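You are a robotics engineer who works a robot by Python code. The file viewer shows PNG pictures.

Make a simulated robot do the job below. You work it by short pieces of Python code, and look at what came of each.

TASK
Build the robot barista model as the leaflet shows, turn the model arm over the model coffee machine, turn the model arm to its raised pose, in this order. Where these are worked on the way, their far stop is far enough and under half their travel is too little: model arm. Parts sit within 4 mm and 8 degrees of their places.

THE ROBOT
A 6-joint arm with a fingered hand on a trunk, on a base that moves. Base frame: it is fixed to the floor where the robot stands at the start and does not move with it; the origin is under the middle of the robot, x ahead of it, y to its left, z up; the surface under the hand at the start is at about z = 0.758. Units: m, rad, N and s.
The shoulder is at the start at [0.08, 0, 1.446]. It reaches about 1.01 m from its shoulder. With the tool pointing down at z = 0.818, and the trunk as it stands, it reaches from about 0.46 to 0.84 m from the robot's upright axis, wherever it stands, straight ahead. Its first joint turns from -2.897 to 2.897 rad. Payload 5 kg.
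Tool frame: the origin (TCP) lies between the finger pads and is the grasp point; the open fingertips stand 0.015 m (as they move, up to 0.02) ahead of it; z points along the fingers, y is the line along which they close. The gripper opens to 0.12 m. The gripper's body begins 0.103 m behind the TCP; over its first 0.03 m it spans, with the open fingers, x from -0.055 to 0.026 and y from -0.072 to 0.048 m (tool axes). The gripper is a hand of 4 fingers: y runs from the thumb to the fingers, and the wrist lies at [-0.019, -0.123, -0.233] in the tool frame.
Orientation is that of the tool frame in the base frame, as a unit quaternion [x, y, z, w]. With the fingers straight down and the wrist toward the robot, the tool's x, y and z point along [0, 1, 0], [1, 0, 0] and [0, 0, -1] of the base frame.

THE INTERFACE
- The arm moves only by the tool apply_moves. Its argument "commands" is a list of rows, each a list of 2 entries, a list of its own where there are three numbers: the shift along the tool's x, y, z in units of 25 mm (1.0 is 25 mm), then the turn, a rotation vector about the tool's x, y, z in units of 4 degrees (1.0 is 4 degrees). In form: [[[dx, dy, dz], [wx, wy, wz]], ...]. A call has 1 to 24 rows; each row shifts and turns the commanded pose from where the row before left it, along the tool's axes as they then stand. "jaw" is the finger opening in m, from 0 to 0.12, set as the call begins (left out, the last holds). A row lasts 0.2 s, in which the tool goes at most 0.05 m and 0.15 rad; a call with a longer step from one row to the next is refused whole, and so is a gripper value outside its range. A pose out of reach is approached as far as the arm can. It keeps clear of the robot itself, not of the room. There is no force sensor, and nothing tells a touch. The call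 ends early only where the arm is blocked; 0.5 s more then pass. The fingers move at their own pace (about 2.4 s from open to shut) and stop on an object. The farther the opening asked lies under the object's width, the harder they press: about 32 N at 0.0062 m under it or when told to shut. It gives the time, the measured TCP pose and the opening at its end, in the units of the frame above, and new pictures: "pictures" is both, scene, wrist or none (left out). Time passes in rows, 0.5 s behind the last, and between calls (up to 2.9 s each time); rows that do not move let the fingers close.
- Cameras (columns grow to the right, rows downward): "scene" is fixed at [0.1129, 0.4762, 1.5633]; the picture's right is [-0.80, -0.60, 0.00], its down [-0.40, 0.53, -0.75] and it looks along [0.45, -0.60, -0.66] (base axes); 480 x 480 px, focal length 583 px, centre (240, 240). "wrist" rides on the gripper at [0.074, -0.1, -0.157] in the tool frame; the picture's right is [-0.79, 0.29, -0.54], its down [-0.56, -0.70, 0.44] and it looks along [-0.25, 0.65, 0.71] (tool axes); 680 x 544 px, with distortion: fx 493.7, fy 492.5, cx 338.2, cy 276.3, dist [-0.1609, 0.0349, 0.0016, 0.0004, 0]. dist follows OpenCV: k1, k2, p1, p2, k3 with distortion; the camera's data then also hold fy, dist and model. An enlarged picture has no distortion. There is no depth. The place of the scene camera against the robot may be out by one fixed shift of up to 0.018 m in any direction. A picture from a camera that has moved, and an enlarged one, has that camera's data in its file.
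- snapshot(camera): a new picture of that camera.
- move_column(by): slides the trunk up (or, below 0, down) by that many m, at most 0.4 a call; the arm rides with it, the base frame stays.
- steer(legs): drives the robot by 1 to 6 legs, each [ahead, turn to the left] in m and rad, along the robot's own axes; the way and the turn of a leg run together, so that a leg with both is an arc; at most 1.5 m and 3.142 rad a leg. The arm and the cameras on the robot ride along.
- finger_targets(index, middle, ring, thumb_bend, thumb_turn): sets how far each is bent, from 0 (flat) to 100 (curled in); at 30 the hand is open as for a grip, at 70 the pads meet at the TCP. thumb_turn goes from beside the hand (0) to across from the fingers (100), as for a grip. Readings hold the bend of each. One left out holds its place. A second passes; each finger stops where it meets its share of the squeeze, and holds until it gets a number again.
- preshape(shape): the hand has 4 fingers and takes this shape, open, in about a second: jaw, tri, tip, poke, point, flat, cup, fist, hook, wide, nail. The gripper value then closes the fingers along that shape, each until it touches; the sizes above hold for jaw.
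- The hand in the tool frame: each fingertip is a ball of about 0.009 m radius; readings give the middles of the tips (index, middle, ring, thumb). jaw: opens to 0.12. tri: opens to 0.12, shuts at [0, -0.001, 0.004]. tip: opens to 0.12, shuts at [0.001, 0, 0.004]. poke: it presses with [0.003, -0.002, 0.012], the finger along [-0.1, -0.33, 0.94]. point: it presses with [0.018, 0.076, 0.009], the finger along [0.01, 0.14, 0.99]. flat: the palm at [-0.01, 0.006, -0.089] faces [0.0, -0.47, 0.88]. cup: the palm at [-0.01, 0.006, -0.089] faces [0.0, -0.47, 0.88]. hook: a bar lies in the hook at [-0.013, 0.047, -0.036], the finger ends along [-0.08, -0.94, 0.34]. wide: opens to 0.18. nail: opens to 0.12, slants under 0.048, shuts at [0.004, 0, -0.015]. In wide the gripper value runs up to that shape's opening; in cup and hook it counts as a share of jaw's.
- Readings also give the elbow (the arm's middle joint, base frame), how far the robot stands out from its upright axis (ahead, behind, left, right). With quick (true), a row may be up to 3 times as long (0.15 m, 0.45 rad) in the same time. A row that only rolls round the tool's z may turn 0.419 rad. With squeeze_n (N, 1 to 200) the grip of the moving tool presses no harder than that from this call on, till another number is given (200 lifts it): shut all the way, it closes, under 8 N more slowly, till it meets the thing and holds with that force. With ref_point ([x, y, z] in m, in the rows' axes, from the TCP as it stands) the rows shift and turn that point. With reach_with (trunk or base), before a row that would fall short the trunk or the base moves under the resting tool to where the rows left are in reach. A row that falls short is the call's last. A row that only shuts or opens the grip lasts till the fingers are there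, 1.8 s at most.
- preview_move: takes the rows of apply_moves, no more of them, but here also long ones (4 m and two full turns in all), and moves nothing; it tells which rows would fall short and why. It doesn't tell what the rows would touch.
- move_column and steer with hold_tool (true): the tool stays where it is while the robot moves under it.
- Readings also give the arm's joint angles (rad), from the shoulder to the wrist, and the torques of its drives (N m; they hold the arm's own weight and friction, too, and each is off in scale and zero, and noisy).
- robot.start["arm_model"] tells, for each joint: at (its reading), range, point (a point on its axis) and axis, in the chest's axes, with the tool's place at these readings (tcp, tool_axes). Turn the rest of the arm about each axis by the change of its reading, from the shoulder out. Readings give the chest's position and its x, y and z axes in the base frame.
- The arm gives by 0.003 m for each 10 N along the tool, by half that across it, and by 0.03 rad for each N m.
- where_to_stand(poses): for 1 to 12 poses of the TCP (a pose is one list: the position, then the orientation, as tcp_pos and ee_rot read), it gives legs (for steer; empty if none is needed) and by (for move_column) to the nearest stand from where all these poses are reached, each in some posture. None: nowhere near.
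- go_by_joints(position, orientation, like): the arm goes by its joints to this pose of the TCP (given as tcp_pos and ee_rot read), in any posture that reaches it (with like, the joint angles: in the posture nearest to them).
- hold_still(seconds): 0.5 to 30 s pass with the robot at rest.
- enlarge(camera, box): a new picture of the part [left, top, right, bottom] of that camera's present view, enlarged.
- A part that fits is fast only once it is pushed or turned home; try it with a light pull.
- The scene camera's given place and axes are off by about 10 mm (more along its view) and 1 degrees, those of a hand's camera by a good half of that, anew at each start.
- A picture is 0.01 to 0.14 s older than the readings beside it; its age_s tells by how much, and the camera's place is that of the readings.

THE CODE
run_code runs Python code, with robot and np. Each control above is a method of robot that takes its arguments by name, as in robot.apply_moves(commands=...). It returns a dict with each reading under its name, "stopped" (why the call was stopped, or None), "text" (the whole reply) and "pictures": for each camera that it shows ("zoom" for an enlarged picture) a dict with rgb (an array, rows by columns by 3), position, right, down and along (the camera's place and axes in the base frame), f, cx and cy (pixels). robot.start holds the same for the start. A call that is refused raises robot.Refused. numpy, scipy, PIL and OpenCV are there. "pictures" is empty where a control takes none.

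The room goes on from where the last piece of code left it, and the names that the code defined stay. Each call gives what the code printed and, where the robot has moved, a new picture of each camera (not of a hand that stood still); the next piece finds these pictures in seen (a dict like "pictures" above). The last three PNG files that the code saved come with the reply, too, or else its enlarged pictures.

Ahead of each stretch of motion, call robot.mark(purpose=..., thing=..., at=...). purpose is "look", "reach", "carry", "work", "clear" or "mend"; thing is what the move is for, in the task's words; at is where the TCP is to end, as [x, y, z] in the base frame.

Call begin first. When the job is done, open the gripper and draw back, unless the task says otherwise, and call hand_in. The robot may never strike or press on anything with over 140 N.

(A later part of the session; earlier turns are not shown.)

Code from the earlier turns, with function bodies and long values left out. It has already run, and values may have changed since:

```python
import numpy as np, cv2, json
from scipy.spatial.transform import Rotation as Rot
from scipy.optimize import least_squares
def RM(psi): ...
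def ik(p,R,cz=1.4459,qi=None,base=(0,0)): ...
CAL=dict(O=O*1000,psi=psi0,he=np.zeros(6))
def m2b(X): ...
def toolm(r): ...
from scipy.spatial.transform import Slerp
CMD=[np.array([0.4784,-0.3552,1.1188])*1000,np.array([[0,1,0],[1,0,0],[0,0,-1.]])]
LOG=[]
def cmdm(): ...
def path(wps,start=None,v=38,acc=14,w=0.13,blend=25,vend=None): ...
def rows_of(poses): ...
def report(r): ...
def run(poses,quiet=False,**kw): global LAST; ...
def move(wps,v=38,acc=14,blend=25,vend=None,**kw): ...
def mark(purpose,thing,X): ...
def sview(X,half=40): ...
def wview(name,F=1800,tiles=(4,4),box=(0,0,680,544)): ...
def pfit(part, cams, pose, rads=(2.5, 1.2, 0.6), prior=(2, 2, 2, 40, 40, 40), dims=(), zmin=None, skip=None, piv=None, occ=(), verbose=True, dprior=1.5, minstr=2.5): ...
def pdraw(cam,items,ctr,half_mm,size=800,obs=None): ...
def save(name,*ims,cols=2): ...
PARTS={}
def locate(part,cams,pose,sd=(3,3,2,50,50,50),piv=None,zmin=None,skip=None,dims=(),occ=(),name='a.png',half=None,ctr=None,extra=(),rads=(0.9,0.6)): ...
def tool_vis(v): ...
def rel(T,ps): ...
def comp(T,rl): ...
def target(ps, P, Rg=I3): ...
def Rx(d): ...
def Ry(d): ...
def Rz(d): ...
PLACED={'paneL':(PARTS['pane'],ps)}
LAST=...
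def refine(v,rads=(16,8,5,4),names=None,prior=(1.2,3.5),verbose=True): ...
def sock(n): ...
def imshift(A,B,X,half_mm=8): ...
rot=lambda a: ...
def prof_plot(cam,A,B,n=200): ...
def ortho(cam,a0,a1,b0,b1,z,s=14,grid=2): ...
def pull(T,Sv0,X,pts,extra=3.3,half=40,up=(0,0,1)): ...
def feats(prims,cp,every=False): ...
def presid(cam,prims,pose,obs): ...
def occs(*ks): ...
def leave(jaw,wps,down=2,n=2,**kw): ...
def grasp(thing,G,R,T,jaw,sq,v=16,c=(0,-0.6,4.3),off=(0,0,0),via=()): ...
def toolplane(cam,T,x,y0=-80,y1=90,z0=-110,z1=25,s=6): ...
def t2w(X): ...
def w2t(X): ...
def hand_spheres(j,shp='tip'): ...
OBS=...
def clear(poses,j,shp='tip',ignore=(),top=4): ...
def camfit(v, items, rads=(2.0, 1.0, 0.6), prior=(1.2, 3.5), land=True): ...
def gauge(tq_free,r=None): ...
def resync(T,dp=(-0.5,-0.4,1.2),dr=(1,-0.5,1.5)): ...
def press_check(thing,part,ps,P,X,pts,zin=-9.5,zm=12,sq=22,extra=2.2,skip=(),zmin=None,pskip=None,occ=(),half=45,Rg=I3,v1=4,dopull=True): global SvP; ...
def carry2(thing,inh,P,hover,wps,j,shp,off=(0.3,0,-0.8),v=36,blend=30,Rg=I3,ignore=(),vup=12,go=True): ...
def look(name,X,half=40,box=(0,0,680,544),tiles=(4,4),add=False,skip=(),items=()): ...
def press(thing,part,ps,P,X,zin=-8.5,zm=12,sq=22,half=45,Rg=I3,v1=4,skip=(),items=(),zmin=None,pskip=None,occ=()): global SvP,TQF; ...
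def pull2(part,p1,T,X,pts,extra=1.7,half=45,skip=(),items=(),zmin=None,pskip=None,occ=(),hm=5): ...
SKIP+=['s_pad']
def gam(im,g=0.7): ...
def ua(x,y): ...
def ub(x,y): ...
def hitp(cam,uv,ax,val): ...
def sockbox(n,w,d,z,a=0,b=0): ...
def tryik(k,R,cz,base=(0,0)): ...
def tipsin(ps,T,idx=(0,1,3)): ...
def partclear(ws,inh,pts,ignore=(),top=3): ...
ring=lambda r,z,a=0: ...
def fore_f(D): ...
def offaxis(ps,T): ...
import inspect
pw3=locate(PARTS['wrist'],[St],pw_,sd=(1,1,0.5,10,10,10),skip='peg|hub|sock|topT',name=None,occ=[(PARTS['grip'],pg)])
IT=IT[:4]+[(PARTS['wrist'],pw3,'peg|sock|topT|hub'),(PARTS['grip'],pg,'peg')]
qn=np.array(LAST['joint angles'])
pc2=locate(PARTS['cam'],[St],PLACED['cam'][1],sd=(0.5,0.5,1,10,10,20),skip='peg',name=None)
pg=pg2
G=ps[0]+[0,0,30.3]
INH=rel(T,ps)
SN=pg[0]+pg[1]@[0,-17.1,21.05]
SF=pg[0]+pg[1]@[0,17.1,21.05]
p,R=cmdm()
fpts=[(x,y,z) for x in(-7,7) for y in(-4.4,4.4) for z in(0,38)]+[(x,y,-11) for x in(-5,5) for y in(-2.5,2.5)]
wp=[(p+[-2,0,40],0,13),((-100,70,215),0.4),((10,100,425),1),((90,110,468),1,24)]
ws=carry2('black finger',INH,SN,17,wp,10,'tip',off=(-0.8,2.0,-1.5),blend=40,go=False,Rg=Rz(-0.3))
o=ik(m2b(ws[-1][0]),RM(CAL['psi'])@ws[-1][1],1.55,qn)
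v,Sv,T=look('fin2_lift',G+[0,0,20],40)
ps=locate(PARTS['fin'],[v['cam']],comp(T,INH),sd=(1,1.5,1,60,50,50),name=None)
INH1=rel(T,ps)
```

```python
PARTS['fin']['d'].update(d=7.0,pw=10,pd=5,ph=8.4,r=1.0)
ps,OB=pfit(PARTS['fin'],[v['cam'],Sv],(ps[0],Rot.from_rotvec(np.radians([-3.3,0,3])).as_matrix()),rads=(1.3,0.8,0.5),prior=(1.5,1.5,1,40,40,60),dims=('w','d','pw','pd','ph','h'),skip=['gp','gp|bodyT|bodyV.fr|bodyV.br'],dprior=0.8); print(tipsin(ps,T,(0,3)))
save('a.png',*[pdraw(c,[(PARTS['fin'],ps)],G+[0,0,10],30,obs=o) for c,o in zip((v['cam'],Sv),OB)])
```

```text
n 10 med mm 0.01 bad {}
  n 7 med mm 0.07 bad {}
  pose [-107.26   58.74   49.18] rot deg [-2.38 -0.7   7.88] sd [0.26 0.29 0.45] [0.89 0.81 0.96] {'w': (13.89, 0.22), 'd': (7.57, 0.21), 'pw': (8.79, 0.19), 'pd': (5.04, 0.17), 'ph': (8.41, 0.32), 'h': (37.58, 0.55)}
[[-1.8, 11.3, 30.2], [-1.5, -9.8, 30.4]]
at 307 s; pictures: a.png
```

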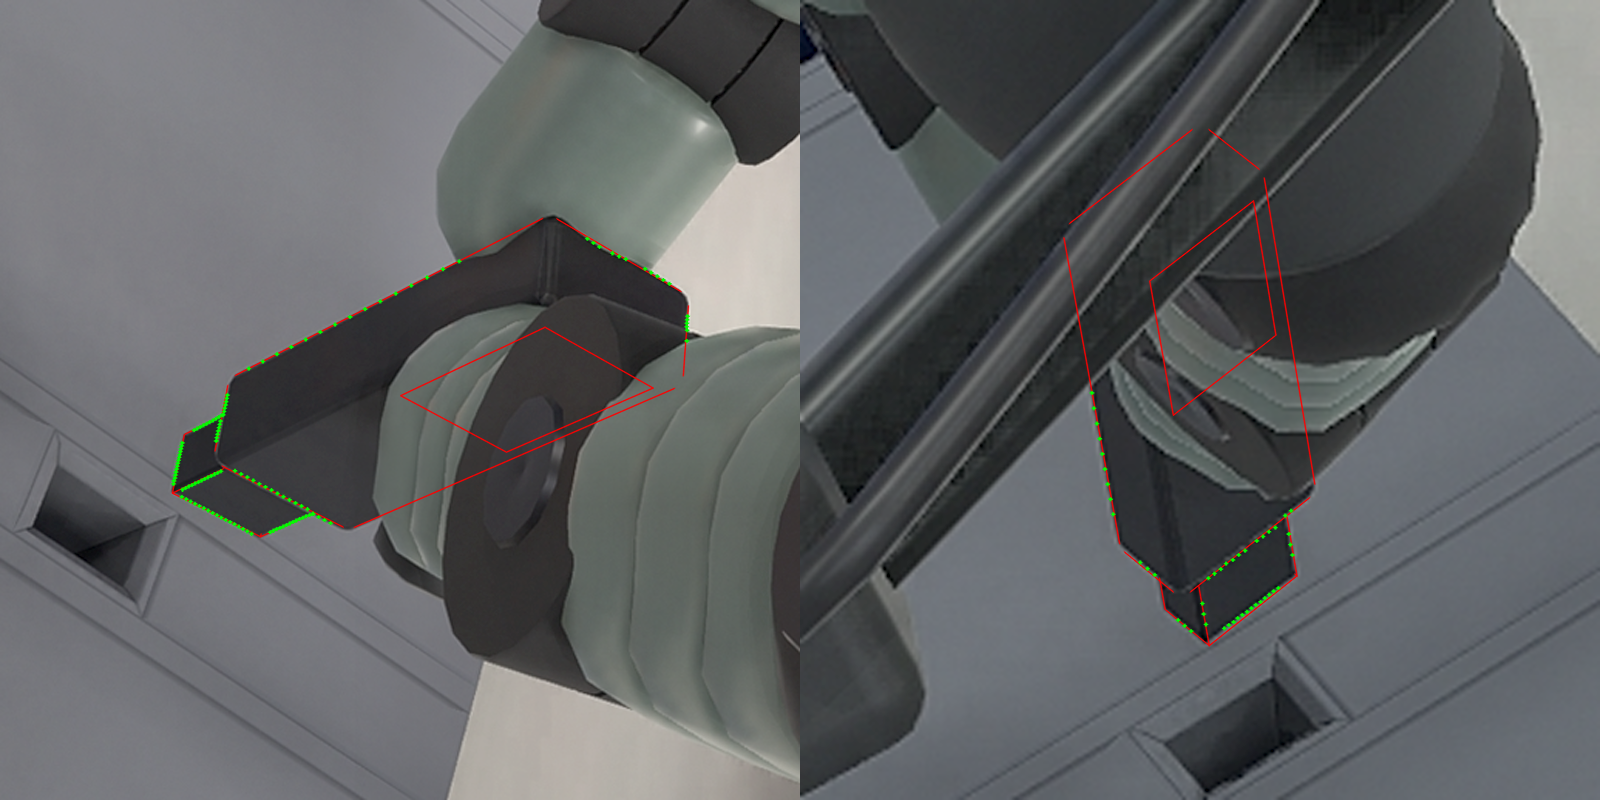

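```python
INH=rel(T,ps); p,R=cmdm()
wp=[((-103,68,215),0.4),((10,100,425),1),((90,110,469),1,24)]
ws=carry2('black finger',INH,SN,17,wp,10,'tip',off=(-0.8,2.2,-1.2),blend=40,go=False,Rg=Rz(-0.3)); partclear(ws[1:],INH,fpts,top=4)
ref=run(ws)
IT=IT[:4]+[(PARTS['wrist'],pw3,'peg|sock|topT|hub|brk|arm'),(PARTS['grip'],pg,'peg'),(PARTS['cam'],pc2,'peg')]
Xw=np.array([108,118,418.])
v,Sv,T=look('fin_over',Xw,70,items=IT)
ps=locate(PARTS['fin'],[Sv,v['cam']],comp(T,INH),sd=(1.5,1.5,1.5,40,40,60),skip='gp',name=None,occ=[PLACED['grip']]); print(tipsin(ps,T,(0,3)))
pg3=locate(PARTS['grip'],[Sv,v['cam']],pg,sd=(1,1,0.5,10,10,10),skip='peg',name=None,occ=[PLACED['cam'],(PARTS['fin'],ps)])
print('peg tip',(ps[0]+ps[1]@[0,0,-8.4]).round(2),'socket',(pg3[0]+pg3[1]@[0,-17.1,21.05]).round(2))
save('a.png',*[pdraw(c,[(PARTS['fin'],ps),(PARTS['grip'],pg3)],np.array([110,112,428.]),48) for c in (Sv,v['cam'])])
```

```text
clearance [('gripP', (35.0, 'thumb', 15)), ('camP', (53.7, 'index', 11)), ('lever', (56.2, 'index', 0)), ('wrist', (57.8, 'thumb', 15))] rows 16
  part clearance [('gripP', (4.6, 16)), ('camP', (26.1, 12)), ('wrist', (26.8, 16)), ('brk', (41.1, 12))]
t=311.1 stop=None tcp=[110.3 107.6 455.1] err=[ 2.  -3.   2.5] rerr=[5. 6. 4.] open=11.1 chest=1.5498 q=[0.257, 0.195, 0.0, 2.335, -0.162, -1.791, 0.009]
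   tips [[3.0, 10.0, 3.8], [-11.2, -2.5, -68.9], [-33.1, -5.2, -78.1], [0.8, -10.9, 1.1]] tq [-0.45, 14.5, -0.71, 7.46, -0.39, 1.62, 0.02]
  camfit dp [-0.66 -0.18 -1.73] dr [ 0.7 -0.2 -0.2] tool [110.31 108.15 452.8 ] vs cmd [ 2.02 -2.44  0.24] [(8, np.float64(0.13)), (16, np.float64(0.08)), (5, np.float64(0.09)), (10, np.float64(0.09)), (5, np.float64(0.19)), (17, np.float64(0.1)), (12, np.float64(0.07))] 36 0.2
  tool vis [110.31 108.15 452.8 ] vs cmd [ 2.02 -2.44  0.24] [2.2 2.2 5.1] vs read [-0.   0.5 -2.3]
  search [ -0.3   0.7  -0.6  -5.7  18.2 -42.8] score 0.45
  n 10 med mm 0.04 bad {}
  n 10 med mm 0.02 bad {}
  pose [110.46 108.17 418.88] rot deg [-0.18  0.95 -1.96] sd [0.14 0.14 0.19] [0.19 0.23 0.64] {}
[[-2.3, 10.4, 30.9], [-2.4, -10.7, 31.6]]
  search [ 0.  -0.  -0.   2.1 -2.7 -0.3] score 0.51
  n 16 med mm 0.11 bad {'s1T.l': -0.4, 's2T.r': 0.6}
  n 17 med mm 0.09 bad {}
  pose [109.95 124.89 382.38] rot deg [ 0.03 -0.07 -0.39] sd [0.1  0.09 0.09] [0.11 0.23 0.11] {}
peg tip [110.32 108.15 410.48] socket [109.8  107.78 403.42]
at 311 s; pictures: scene, wrist, a.png
```

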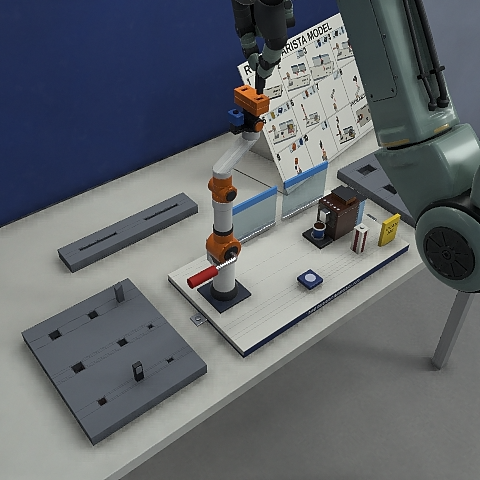

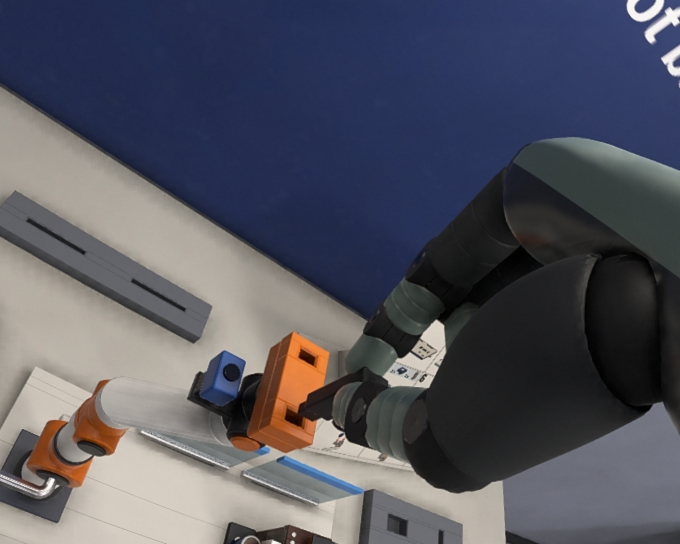

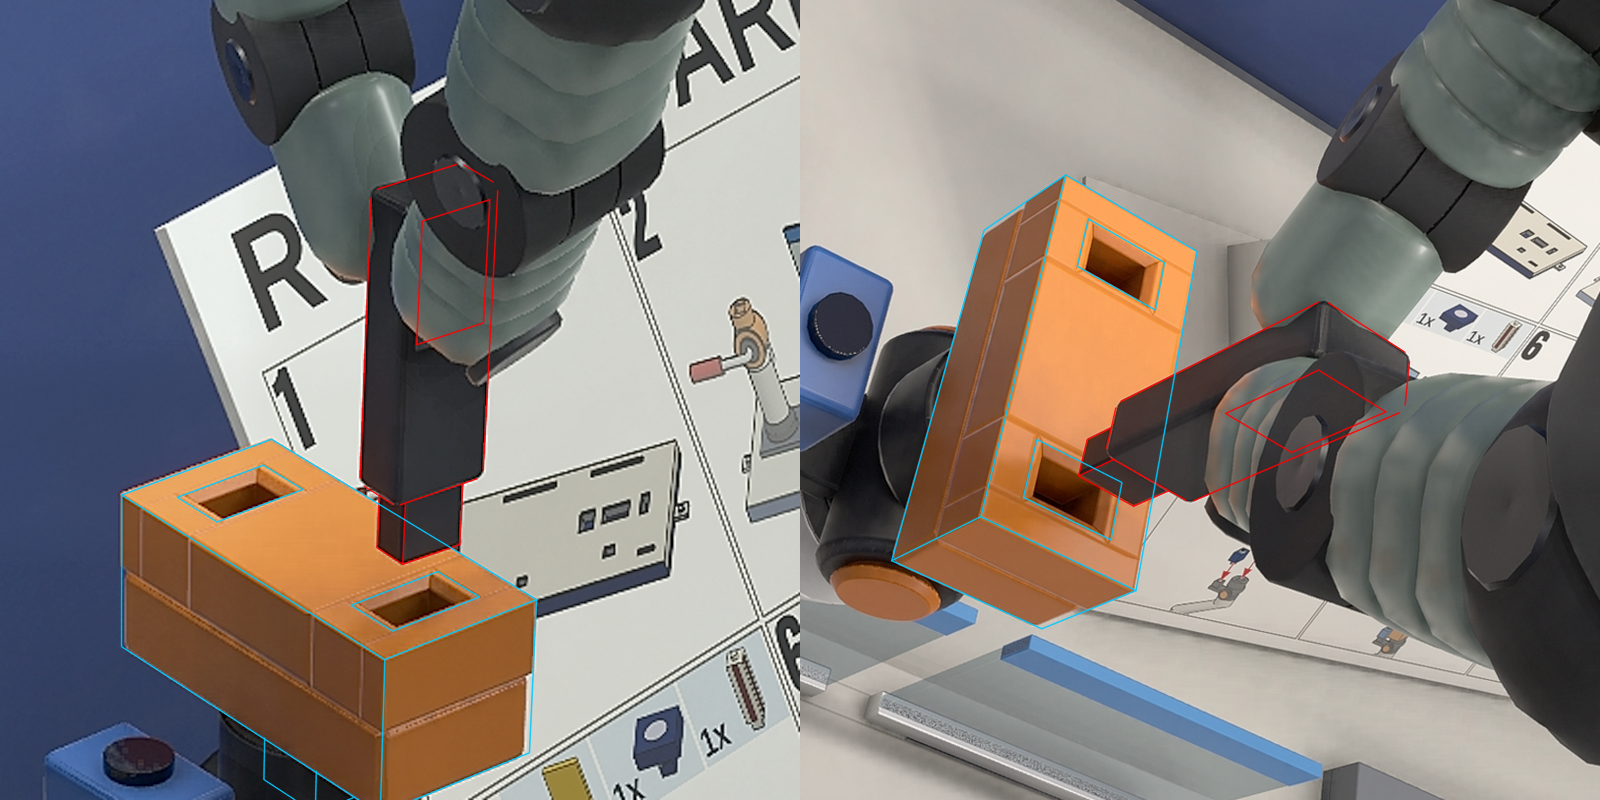

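```python
SvH,vH,psH,TH=Sv,v,ps,T
dzc=cmdm()[0][2]-ps[0][2]; PN=np.array([109.8,107.8,403.45])
p1,T,v,Sv=press('black finger',PARTS['fin'],ps,PN,Xw,zin=-7.8,zm=11,sq=20,half=70,items=IT,pskip='peg|gp',Rg=Rz(-0.8),v1=3)
p1=locate(PARTS['fin'],[Sv,v['cam']],p1,sd=(0.5,0.5,0.5,20,20,20),skip='peg|gp',name=None); print(tipsin(p1,T,(0,3)),dzc)
save('a.png',*[pdraw(c,[(PARTS['fin'],p1),(PARTS['grip'],pg3)],np.array([110,112,420.]),48) for c in (Sv,v['cam'])])
```

```text
t=312.9 stop=None tcp=[107.9 106.3 431.5] err=[ 0.9 -3.8  2.2] rerr=[ 5. -3. -1.] open=8.3 chest=1.5497 q=[0.241, 0.145, 0.0, 2.311, -0.176, -1.71, 0.003]
   tips [[13.0, 3.6, 2.5], [-11.2, -2.5, -68.9], [-33.1, -5.2, -78.1], [0.4, -4.4, 0.5]] tq [0.39, 12.88, -1.0, 6.87, -0.18, 1.42, 0.11]
  press N -1.5 [ 0.7 -0.4  1.9]
  camfit dp [-0.71  1.37 -0.78] dr [-2.  -2.1 -1. ] tool [107.18 108.32 432.38] vs cmd [ 0.16 -1.74  3.08] [(6, np.float64(0.15)), (3, np.float64(0.29)), (2, np.float64(0.2)), (1, np.float64(0.17)), (1, np.float64(0.41))] 37 0.42
  tool vis [107.18 108.32 432.38] vs cmd [ 0.16 -1.74  3.08] [ 1.1 -4.6 -0.1] vs read [-0.7  2.1  0.9]
  search [ 0.1 -0.1 -1.4  9.4 19.9 -0.7] score 0.09
  n 3 med mm 0.19 bad {}
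  pose [109.76 107.83 402.37] rot deg [ 0.37  1.55 -0.88] sd [0.26 0.27 0.4 ] [0.91 0.81 1.14] {}
  search [-0.4 -0.1 -0.   7.2 11.9  0.3] score 0.08
  n 2 med mm 0.25 bad {'bodyB.l': 0.5}
  n 1 med mm 0.04 bad {}
  pose [108.91 107.61 402.05] rot deg [ 1.06  2.36 -0.8 ] sd [0.27 0.39 0.38] [0.92 0.9  1.12] {}
[[-15.0, 6.4, 26.1], [-3.7, -3.0, 29.3]] 33.683578724485926
at 313 s; pictures: scene, wrist, a.png
```

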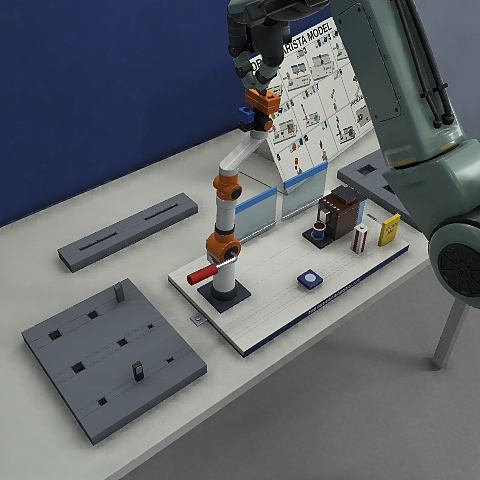

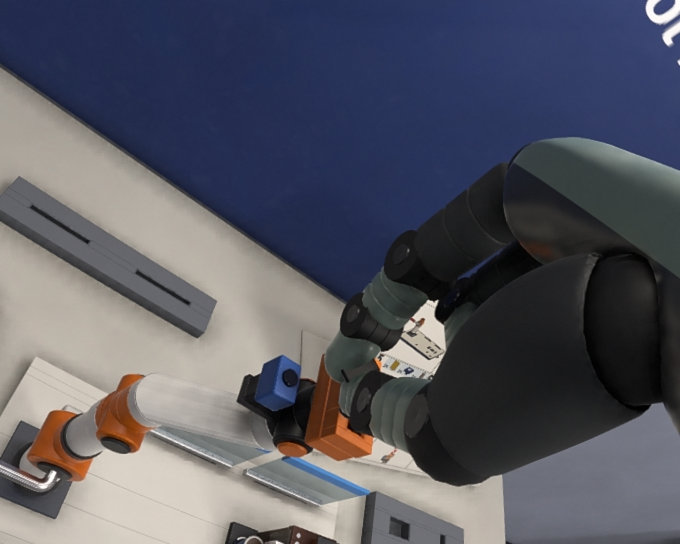

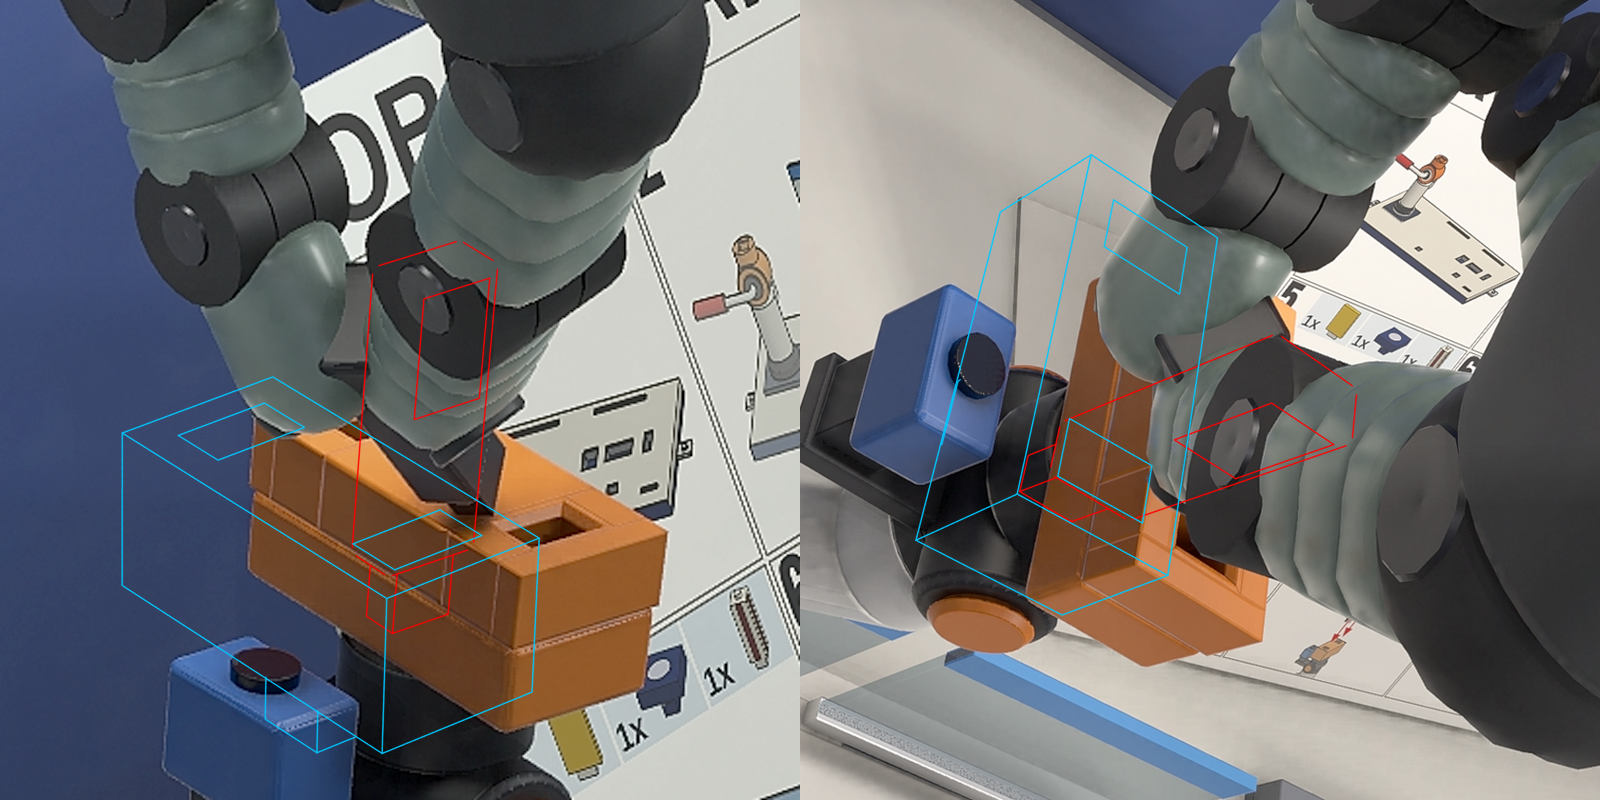

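```python
v=wview('fin_bad',tiles=(4,4),box=(0,0,680,544)); v['skip']=list(SKIP); v['cmd']=(CMD[0].copy(),CMD[1].copy()); refine(v); T=tool_vis(v); print(T[0],cmdm()[0],toolm(LAST)[0])
Sv=sview(np.array([112,118,410.]),70)
c_=np.array([112,112,420.])
save('a.png',pdraw(Sv,[],c_,26),pdraw(v['cam'],[],c_+[-3,0,8],26))
print(LAST['text'])
```

```text
fin_bad n 37 med 0.13 bad {} dp [-0.37 -0.23 -1.42] dr [ 0.4 -2.  -0.3] sd [0.19 0.21 0.25 0.42 0.26 0.22]
[107.4255 107.1128 431.9715] [107.0224 110.0639 429.2994] [107.8883 106.2559 431.4701]
clock: 312.9
tcp_pos: [0.5462, -0.1402, 1.1719]
ee_rot: [0.824, 0.561, -0.015, 0.076]
opening: 0.0083
shape: tip
bend: [71.0, 100.0, 100.0, 68.0, 100.0]
fingertips: [[0.013, 0.0036, 0.0025], [-0.0112, -0.0025, -0.0689], [-0.0331, -0.0052, -0.0781], [0.0004, -0.0044, 0.0005]]
joint angles: [0.241, 0.145, 0.0, 2.311, -0.176, -1.71, 0.003]
joint torques: [0.39, 12.88, -1.0, 6.87, -0.18, 1.42, 0.11]
elbow: [0.1767, -0.0219, 1.1541]
joints allow a turn about the tool's z of: [1.047, -1.047]
trunk travel left (down, up): [-0.83, 0.01]
robot x, y, heading: [0.0013, -0.0019, -0.002]
stands out: [0.591, 0.296, 0.338, 0.338]
chest position: [-0.0012, -0.0, 1.5497]
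chest axes: [[1.0, 0.0, 0.0005], [0.0, 1.0, -0.0001], [-0.0005, 0.0001, 1.0]]
at 313 s; pictures: a.png
```

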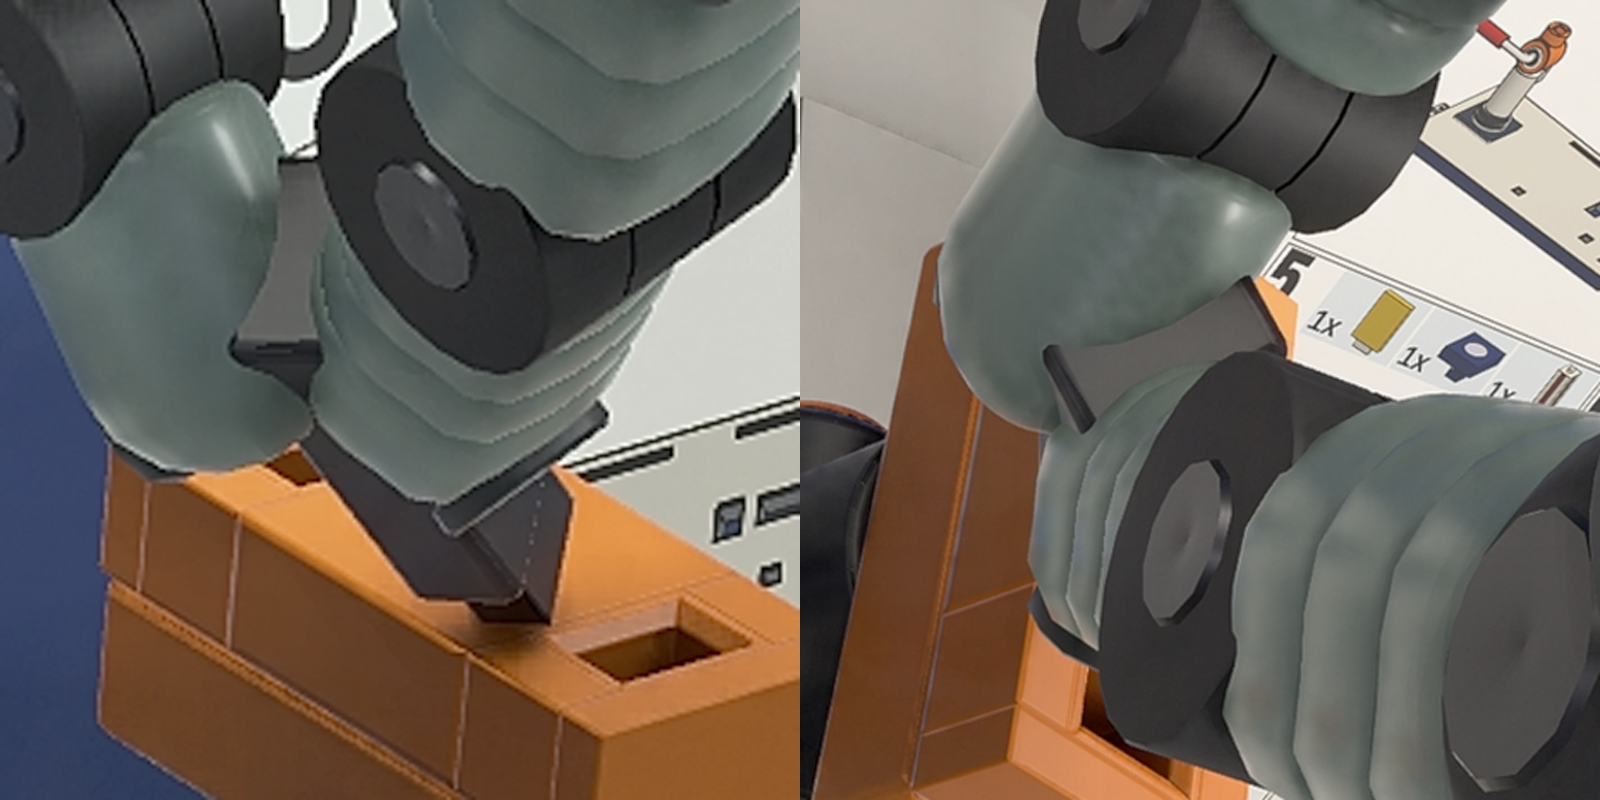

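```python
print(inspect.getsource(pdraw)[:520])
PIV=np.array([54.9,125.0,135.0])
def tipped(pose,th): Rr=Ry(th); return PIV+Rr@(pose[0]-PIV),Rr@pose[1]
best=None
for th in np.arange(3,5.6,0.5):
    pq,_=pfit(PARTS['grip'],[Sv],tipped(pg3,th),rads=(2.0,),skip='peg',verbose=False); print(th,pq[0].round(1),tipped(pg3,th)[0].round(1))
print(Sv.p.round(0))
```

```text
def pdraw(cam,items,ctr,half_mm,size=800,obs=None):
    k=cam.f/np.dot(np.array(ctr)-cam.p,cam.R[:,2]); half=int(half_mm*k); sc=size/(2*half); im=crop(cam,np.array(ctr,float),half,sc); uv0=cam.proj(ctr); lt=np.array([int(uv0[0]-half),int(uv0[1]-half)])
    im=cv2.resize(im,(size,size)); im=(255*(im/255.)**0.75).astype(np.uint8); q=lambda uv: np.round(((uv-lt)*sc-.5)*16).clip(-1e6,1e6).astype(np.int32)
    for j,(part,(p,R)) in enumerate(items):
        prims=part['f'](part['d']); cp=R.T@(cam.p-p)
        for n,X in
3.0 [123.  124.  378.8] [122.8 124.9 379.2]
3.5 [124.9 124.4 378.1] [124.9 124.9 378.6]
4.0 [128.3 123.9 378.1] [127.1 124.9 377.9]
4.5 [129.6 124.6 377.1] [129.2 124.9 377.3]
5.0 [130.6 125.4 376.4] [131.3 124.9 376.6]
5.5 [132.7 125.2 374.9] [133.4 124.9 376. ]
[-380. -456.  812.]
at 313 s; pictures: none, as the robot has not moved
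```

```python
pq=locate(PARTS['grip'],[Sv,v['cam']],tipped(pg3,4.4),sd=(2,1,1,8,10,8),skip='peg',name=None)
th_=np.degrees(np.arctan2(*(pq[0]-PIV)[[0,2]])-np.arctan2(*(pg3[0]-PIV)[[0,2]])); print('tip deg',th_)
pcq=locate(PARTS['cam'],[Sv,v['cam']],tipped(pc2,th_),sd=(1,1,1,8,10,8),skip='peg',name=None); print(tipped(pc2,th_)[0])
def px2uv(cam,ctr,half_mm,xy,size=800):
    k=cam.f/np.dot(np.array(ctr)-cam.p,cam.R[:,2]); half=int(half_mm*k); sc=size/(2*half); uv0=cam.proj(ctr); lt=np.array([int(uv0[0]-half),int(uv0[1]-half)])
    return lt+np.array(xy,float)/sc
cS=np.array([112,112,420.]); cW=cS+[-3,0,8]
best=[]
for sx in (1,):
    # part frame: x = long side (14), y = thin side (8)
    obsS=[((-6.7,3.7,37.4),(232,347)),((6.7,3.7,37.4),(280,158)),((-6.7,3.7,0.3),(418,597)),((-6.7,-3.7,0.3),(520,597)),((6.7,-3.7,0.3),(572,495)),((-4.5,2.5,-8.4),(482,621)),((-4.5,-2.5,-8.4),(552,622))]
    obsW=[((-6.7,3.7,37.4),(243,350)),((6.7,3.7,37.4),(453,277)),((-6.7,-3.7,37.4),(288,432))]
    def f(x):
        R_=Rot.from_rotvec(x[3:]).as_matrix(); rr=[]
        for cam,c0,ob in ((Sv,cS,obsS),(v['cam'],cW,obsW)):
            k=cam.f/np.linalg.norm(c0-cam.p)
            for X_,xy in ob: rr.append((cam.proj(x[:3]+R_@np.array(X_))-px2uv(cam,c0,26,xy))/k)
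        return np.concatenate(rr)
    s=least_squares(f,np.r_[120,110,408,Rot.from_matrix(Ry(-34)@Rz(55)).as_rotvec()])
    print(s.x[:3].round(1),s.fun.round(1))
ps=(s.x[:3],Rot.from_rotvec(s.x[3:]).as_matrix()); print(ps[1].round(2)); print(tipsin(ps,T,(0,3)))
save('a.png',pdraw(Sv,[(PARTS['fin'],ps),(PARTS['grip'],pq)],cS,36),pdraw(v['cam'],[(PARTS['fin'],ps),(PARTS['grip'],pq)],cW,36))
```

```text
search [ 1.9  0.7 -1.  -2.3 -5.  -3.3] score 0.33
  n 11 med mm 0.11 bad {'s1T.r': 0.5}
  n 8 med mm 0.15 bad {'s1T.r': 0.4}
  pose [130.62 125.56 376.5 ] rot deg [-0.05  4.01 -0.58] sd [0.15 0.12 0.14] [0.19 0.26 0.18] {}
tip deg 4.864008244483155
  search [-0.2  0.9 -0.5 -0.5  4.4  3.1] score 0.57
  n 11 med mm 0.08 bad {}
  n 12 med mm 0.08 bad {}
  pose [100.21 125.99 363.18] rot deg [0.01 4.96 1.08] sd [0.13 0.14 0.16] [0.31 0.36 0.36] {}
[100.3453 125.0506 363.7373]
[122.8 114.6 407. ] [-0.2  0.4  0.6 -0.  -0.1  0.6 -0.2  1.5  0.1 -4.3  0.1  0.8 -0.1  1.4  0.4 -1.3  0.3  0.1 -0.4  0.8]
[[ 0.67 -0.42 -0.61]
 [ 0.39  0.9  -0.2 ]
 [ 0.63 -0.11  0.77]]
[[-5.5, 7.4, 33.7], [-0.2, -6.3, 30.6]]
at 313 s; pictures: a.png
```

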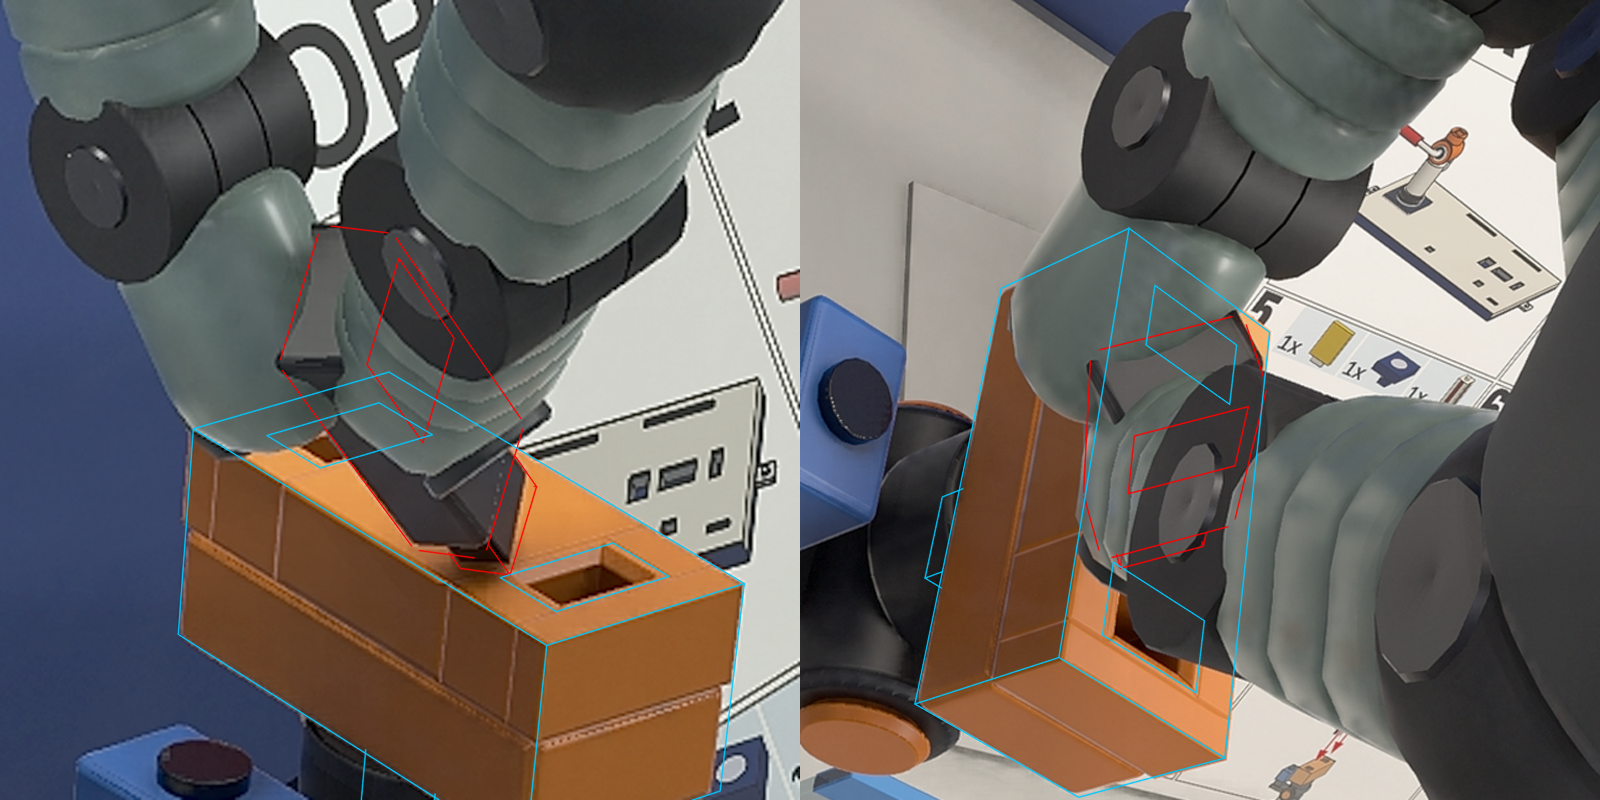

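```python
mark('mend','black finger',cmdm()[0])
r=robot.apply_moves(commands=[[[0,0,0],[0,0,0]]]*2,squeeze_n=10); LAST=r; LOG.append((CMD[0].copy(),CMD[1].copy(),{a:b for a,b in r.items() if a!='pictures'})); report(r); print(r['bend'])
v,Sv,T=look('fin_bad2',np.array([112,118,410.]),70)
save('a.png',pdraw(Sv,[(PARTS['fin'],ps)],cS,36),pdraw(v['cam'],[(PARTS['fin'],ps)],cW,36))
```

```text
t=313.8 stop=None tcp=[107.6 107.6 430.6] err=[ 0.6 -2.4  1.3] rerr=[ 4. -2. -1.] open=7.3 chest=1.5492 q=[0.243, 0.143, 0.0, 2.311, -0.175, -1.709, 0.003]
   tips [[2.9, 8.2, 4.7], [-11.2, -2.5, -68.9], [-33.1, -5.2, -78.1], [5.3, -8.5, 1.6]] tq [0.07, 13.57, -0.57, 7.69, -0.32, 1.42, 0.1]
[70.0, 100.0, 100.0, 69.0, 100.0]
fin_bad2 n 35 med 0.11 bad {} dp [ 0.33 -0.5  -2.05] dr [0.7 1.4 0.5] sd [0.21 0.21 0.24 0.41 0.26 0.23]
  tool vis [108.36 108.07 430.51] vs cmd [ 1.33 -2.    1.21] [ 2.3 -2.6  0.8] vs read [ 0.7  0.4 -0.1]
at 314 s; pictures: scene, wrist, a.png
```

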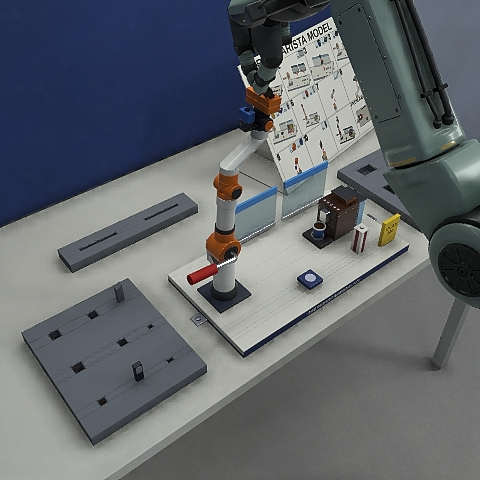

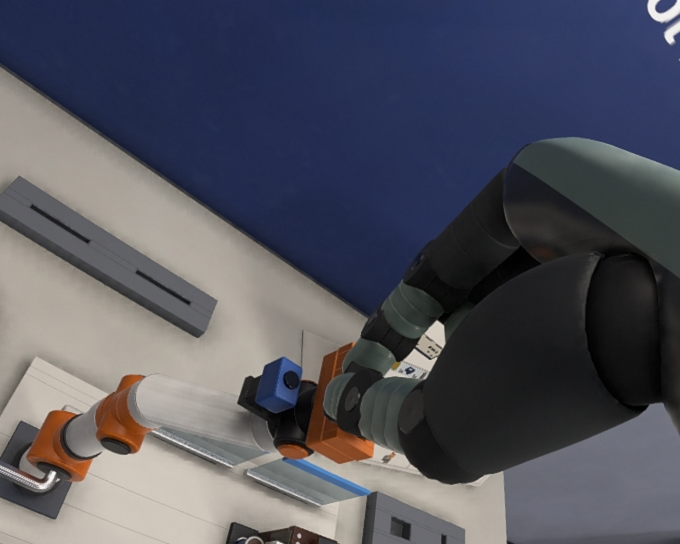

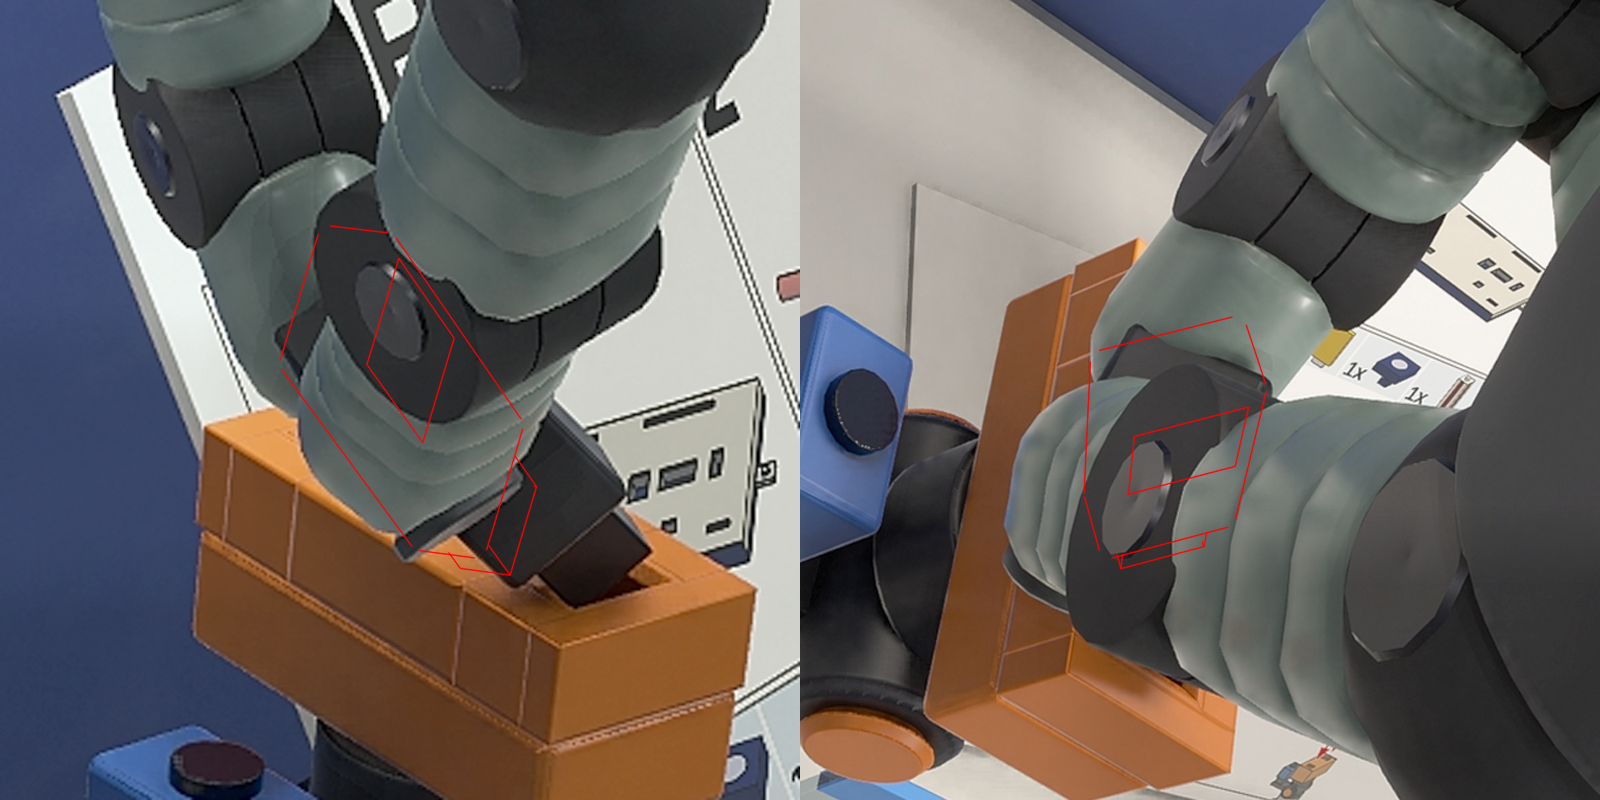

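```python
def pnp(obs,x0):
    def f(x):
        R_=Rot.from_rotvec(x[3:]).as_matrix(); rr=[]
        for cam,c0,hm,ob in obs:
            k=cam.f/np.linalg.norm(c0-cam.p)
            for X_,xy in ob: rr.append((cam.proj(x[:3]+R_@np.array(X_))-px2uv(cam,c0,hm,xy))/k)
        return np.concatenate(rr)
    s=least_squares(f,x0); print(s.x[:3].round(1),s.fun.round(1)); return s.x[:3],Rot.from_rotvec(s.x[3:]).as_matrix()
ps=pnp([(Sv,cS,36,[((-6.7,-3.7,0.3),(513,583)),((6.7,-3.7,0.3),(624,487)),((4.5,-2.5,-8.4),(652,553)),((-4.5,-2.5,-8.4),(577,605)),((-6.7,3.7,37.4),(278,337))]),
        (v['cam'],cW,36,[((-6.7,3.7,37.4),(337,326)),((6.7,3.7,37.4),(470,385))])],np.r_[125,108,405,Rot.from_matrix(Ry(-45)@Rz(-8)).as_rotvec()])
print(ps[1].round(2),tipsin(ps,T,(0,3)))
ps,OB=pfit(PARTS['fin'],[Sv,v['cam']],ps,rads=(0.9,0.6),prior=(1,1,1,30,30,30),skip='gp',piv=(0,0,15)); print(ps[1].round(2),tipsin(ps,T,(0,3)))
pq=locate(PARTS['grip'],[Sv,v['cam']],pq,sd=(1.5,1,1,8,10,8),skip='peg',name=None,occ=[(PARTS['fin'],ps)])
save('a.png',pdraw(Sv,[(PARTS['fin'],ps),(PARTS['grip'],pq)],cS,36,obs=OB[0]),pdraw(v['cam'],[(PARTS['fin'],ps),(PARTS['grip'],pq)],cW,36,obs=OB[1]))
```

```text
[128.  108.3 405.3] [ 0.1  0.3  0.5  0.5 -0.1 -0.8 -0.3  0.2 -0.  -0.1 -0.2 -0.2  0.2  0.1]
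[[ 0.69  0.27 -0.67]
 [-0.36  0.93  0.  ]
 [ 0.63  0.24  0.74]] [[-4.3, 7.6, 29.8], [-0.9, -8.8, 33.6]]
  n 9 med mm 0.08 bad {}
  n 2 med mm 0.03 bad {}
  pose [127.79 107.65 404.83] rot deg [  4.92 -41.45 -20.11] sd [0.37 0.4  0.34] [0.77 0.26 0.94] {}
[[ 0.69  0.28 -0.66]
 [-0.34  0.94  0.04]
 [ 0.63  0.2   0.75]] [[-4.0, 7.1, 30.3], [-0.9, -9.5, 33.4]]
  search [ 1.  -0.6 -0.3  5.1  0.  -0.5] score 0.3
  n 13 med mm 0.1 bad {'s1T.f': 0.4, 's1T.r': 0.5}
  n 7 med mm 0.14 bad {}
  pose [131.4  124.69 376.55] rot deg [ 0.62  3.93 -0.63] sd [0.14 0.12 0.13] [0.16 0.29 0.15] {}
at 314 s; pictures: a.png
```

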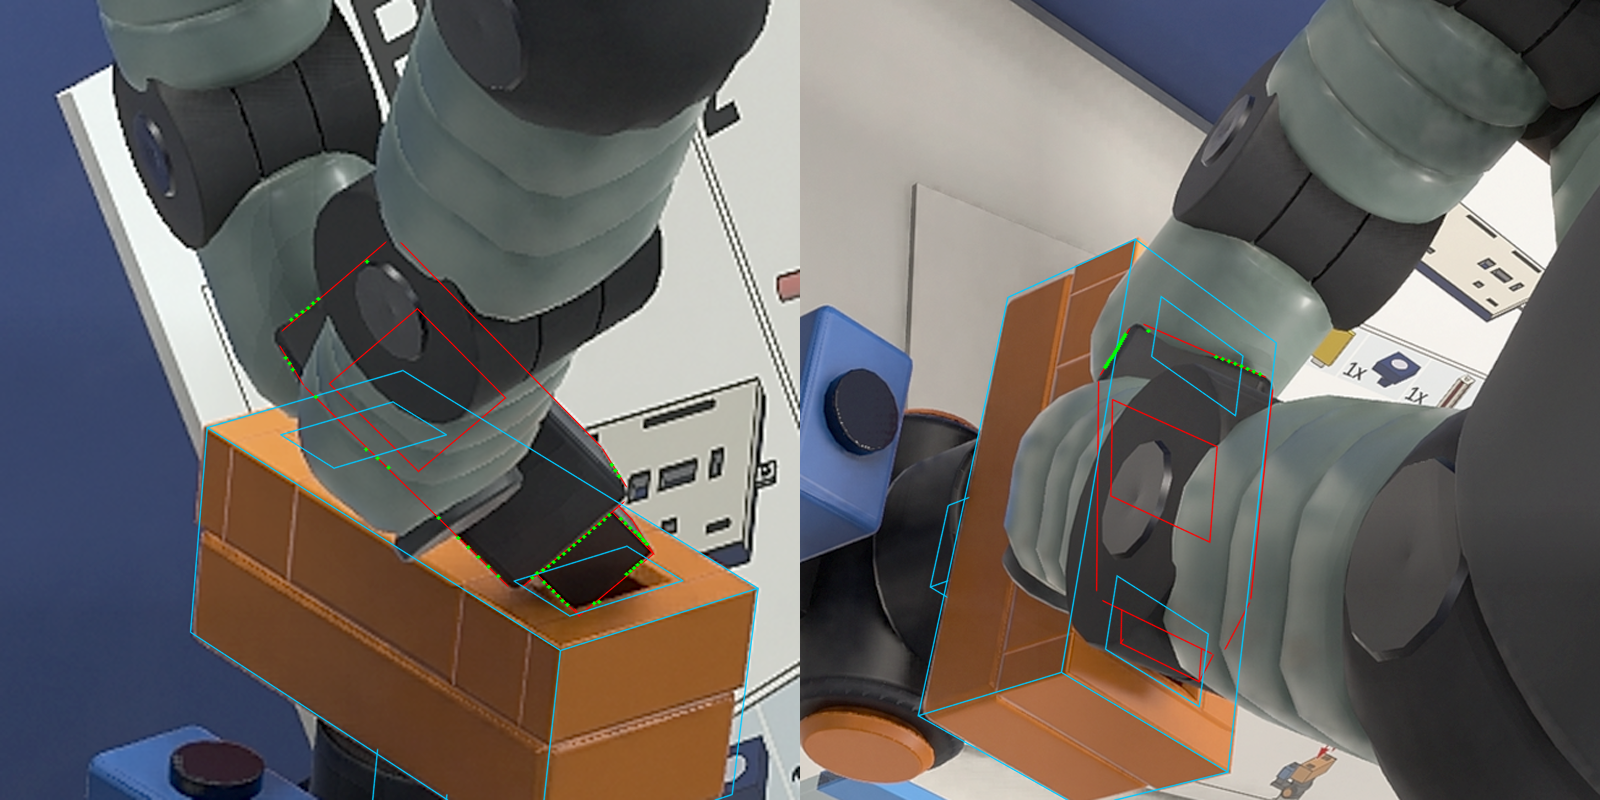

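```python
print(LAST['clock'],cmdm()[0].round(2))
th_=np.degrees(np.arctan2(*(pq[0]-PIV)[[0,2]])-np.arctan2(*(pg3[0]-PIV)[[0,2]])); print('tip',th_)
RgT=Ry(th_)@Rz(-0.4); AX=RgT[:,2]
pgT=tipped(pg3,th_); SN=pgT[0]+pgT[1]@[0,-17.1,21.05]; print(SN.round(2))
def setobs(th):
    for k,b in OBS0.items():
        C=np.array([(x,y,z) for x in b[0:2] for y in b[2:4] for z in b[4:6]],float); C=PIV+(C-PIV)@Ry(th).T
        OBS[k]=np.array([C[:,0].min(),C[:,0].max(),C[:,1].min(),C[:,1].max(),C[:,2].min(),C[:,2].max()])
OBS0={k:np.array(OBS[k],float) for k in ['uarm','elb','fore1','fore2','wrist','brk','gripP','camP','lever']}; setobs(th_)
INH=rel(T,ps); p,R=cmdm()
pt,Rt=target(ps,SN+AX*22,RgT); print(pt.round(1),Rt.round(2))
qn=np.array(LAST['joint angles'])
ws=path([(p+[0,0,17],R,10),(p+[10,0,27],Slerp([0,1],Rot.from_matrix([R,Rt]))(0.4).as_matrix(),14),(pt,Rt,14)],v=14,blend=12)
for w_ in ws:
    o=ik(m2b(w_[0]),RM(CAL['psi'])@w_[1],1.55,qn); qn=o[0]; pp=comp(w_,INH); print(w_[0].round(0),np.round(o[0],2),round(o[1],4),'peg',(pp[0]+pp[1]@[0,0,-8.4]).round(0))
clear(ws+[target(ps,SN,RgT)],8,'tip',top=5)
print(robot.preview_move(commands=rows_of(ws))['text'])
```

```text
313.8 [107.02 110.06 429.3 ]
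tip 5.027392722597597
[133.12 107.78 397.58]
[138.1 109.  451.5] [[-0.74 -0.18 -0.64]
 [-0.18  0.98 -0.07]
 [ 0.64  0.06 -0.76]]
[107. 110. 438.] [ 0.24  0.17  0.    2.31 -0.18 -1.73  0.  ] 0.0 peg [132. 109. 406.]
[109. 110. 447.] [ 0.31  0.19  0.    2.32 -0.04 -1.78 -0.  ] 0.0 peg [131. 110. 413.]
[113. 110. 452.] [ 0.41  0.21  0.    2.3   0.14 -1.81 -0.  ] 0.0 peg [131. 110. 416.]
[117. 110. 455.] [ 0.5   0.23  0.    2.27  0.31 -1.82  0.01] 0.0 peg [131. 111. 417.]
[121. 110. 455.] [ 0.58  0.25  0.    2.22  0.48 -1.82  0.01] 0.0 peg [131. 111. 416.]
[125. 110. 454.] [ 0.65  0.26  0.    2.15  0.63 -1.82  0.  ] 0.0 peg [131. 111. 414.]
[130. 109. 453.] [ 0.72  0.28  0.    2.08  0.77 -1.82 -0.01] 0.0 peg [131. 110. 413.]
[135. 109. 452.] [ 0.77  0.3   0.    1.99  0.9  -1.82 -0.02] 0.0 peg [132. 110. 412.]
[138. 109. 452.] [ 0.8   0.31  0.    1.91  0.99 -1.82 -0.04] 0.0 peg [132. 109. 411.]
  clearance [('gripP', (18.3, 'thumb', 9)), ('camP', (40.4, 'index', 9)), ('wrist', (41.1, 'thumb', 9)), ('brk', (55.0, 'index', 9)), ('fore2', (73.6, 'thumb', 9))] rows 10
every row is in reach
fingertips at the last pose, as now bent (base frame): [[0.547, -0.166, 1.194], [0.529, -0.223, 1.24], [0.526, -0.245, 1.232], [0.53, -0.165, 1.196]]
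at 314 s; pictures: scene, wrist
```

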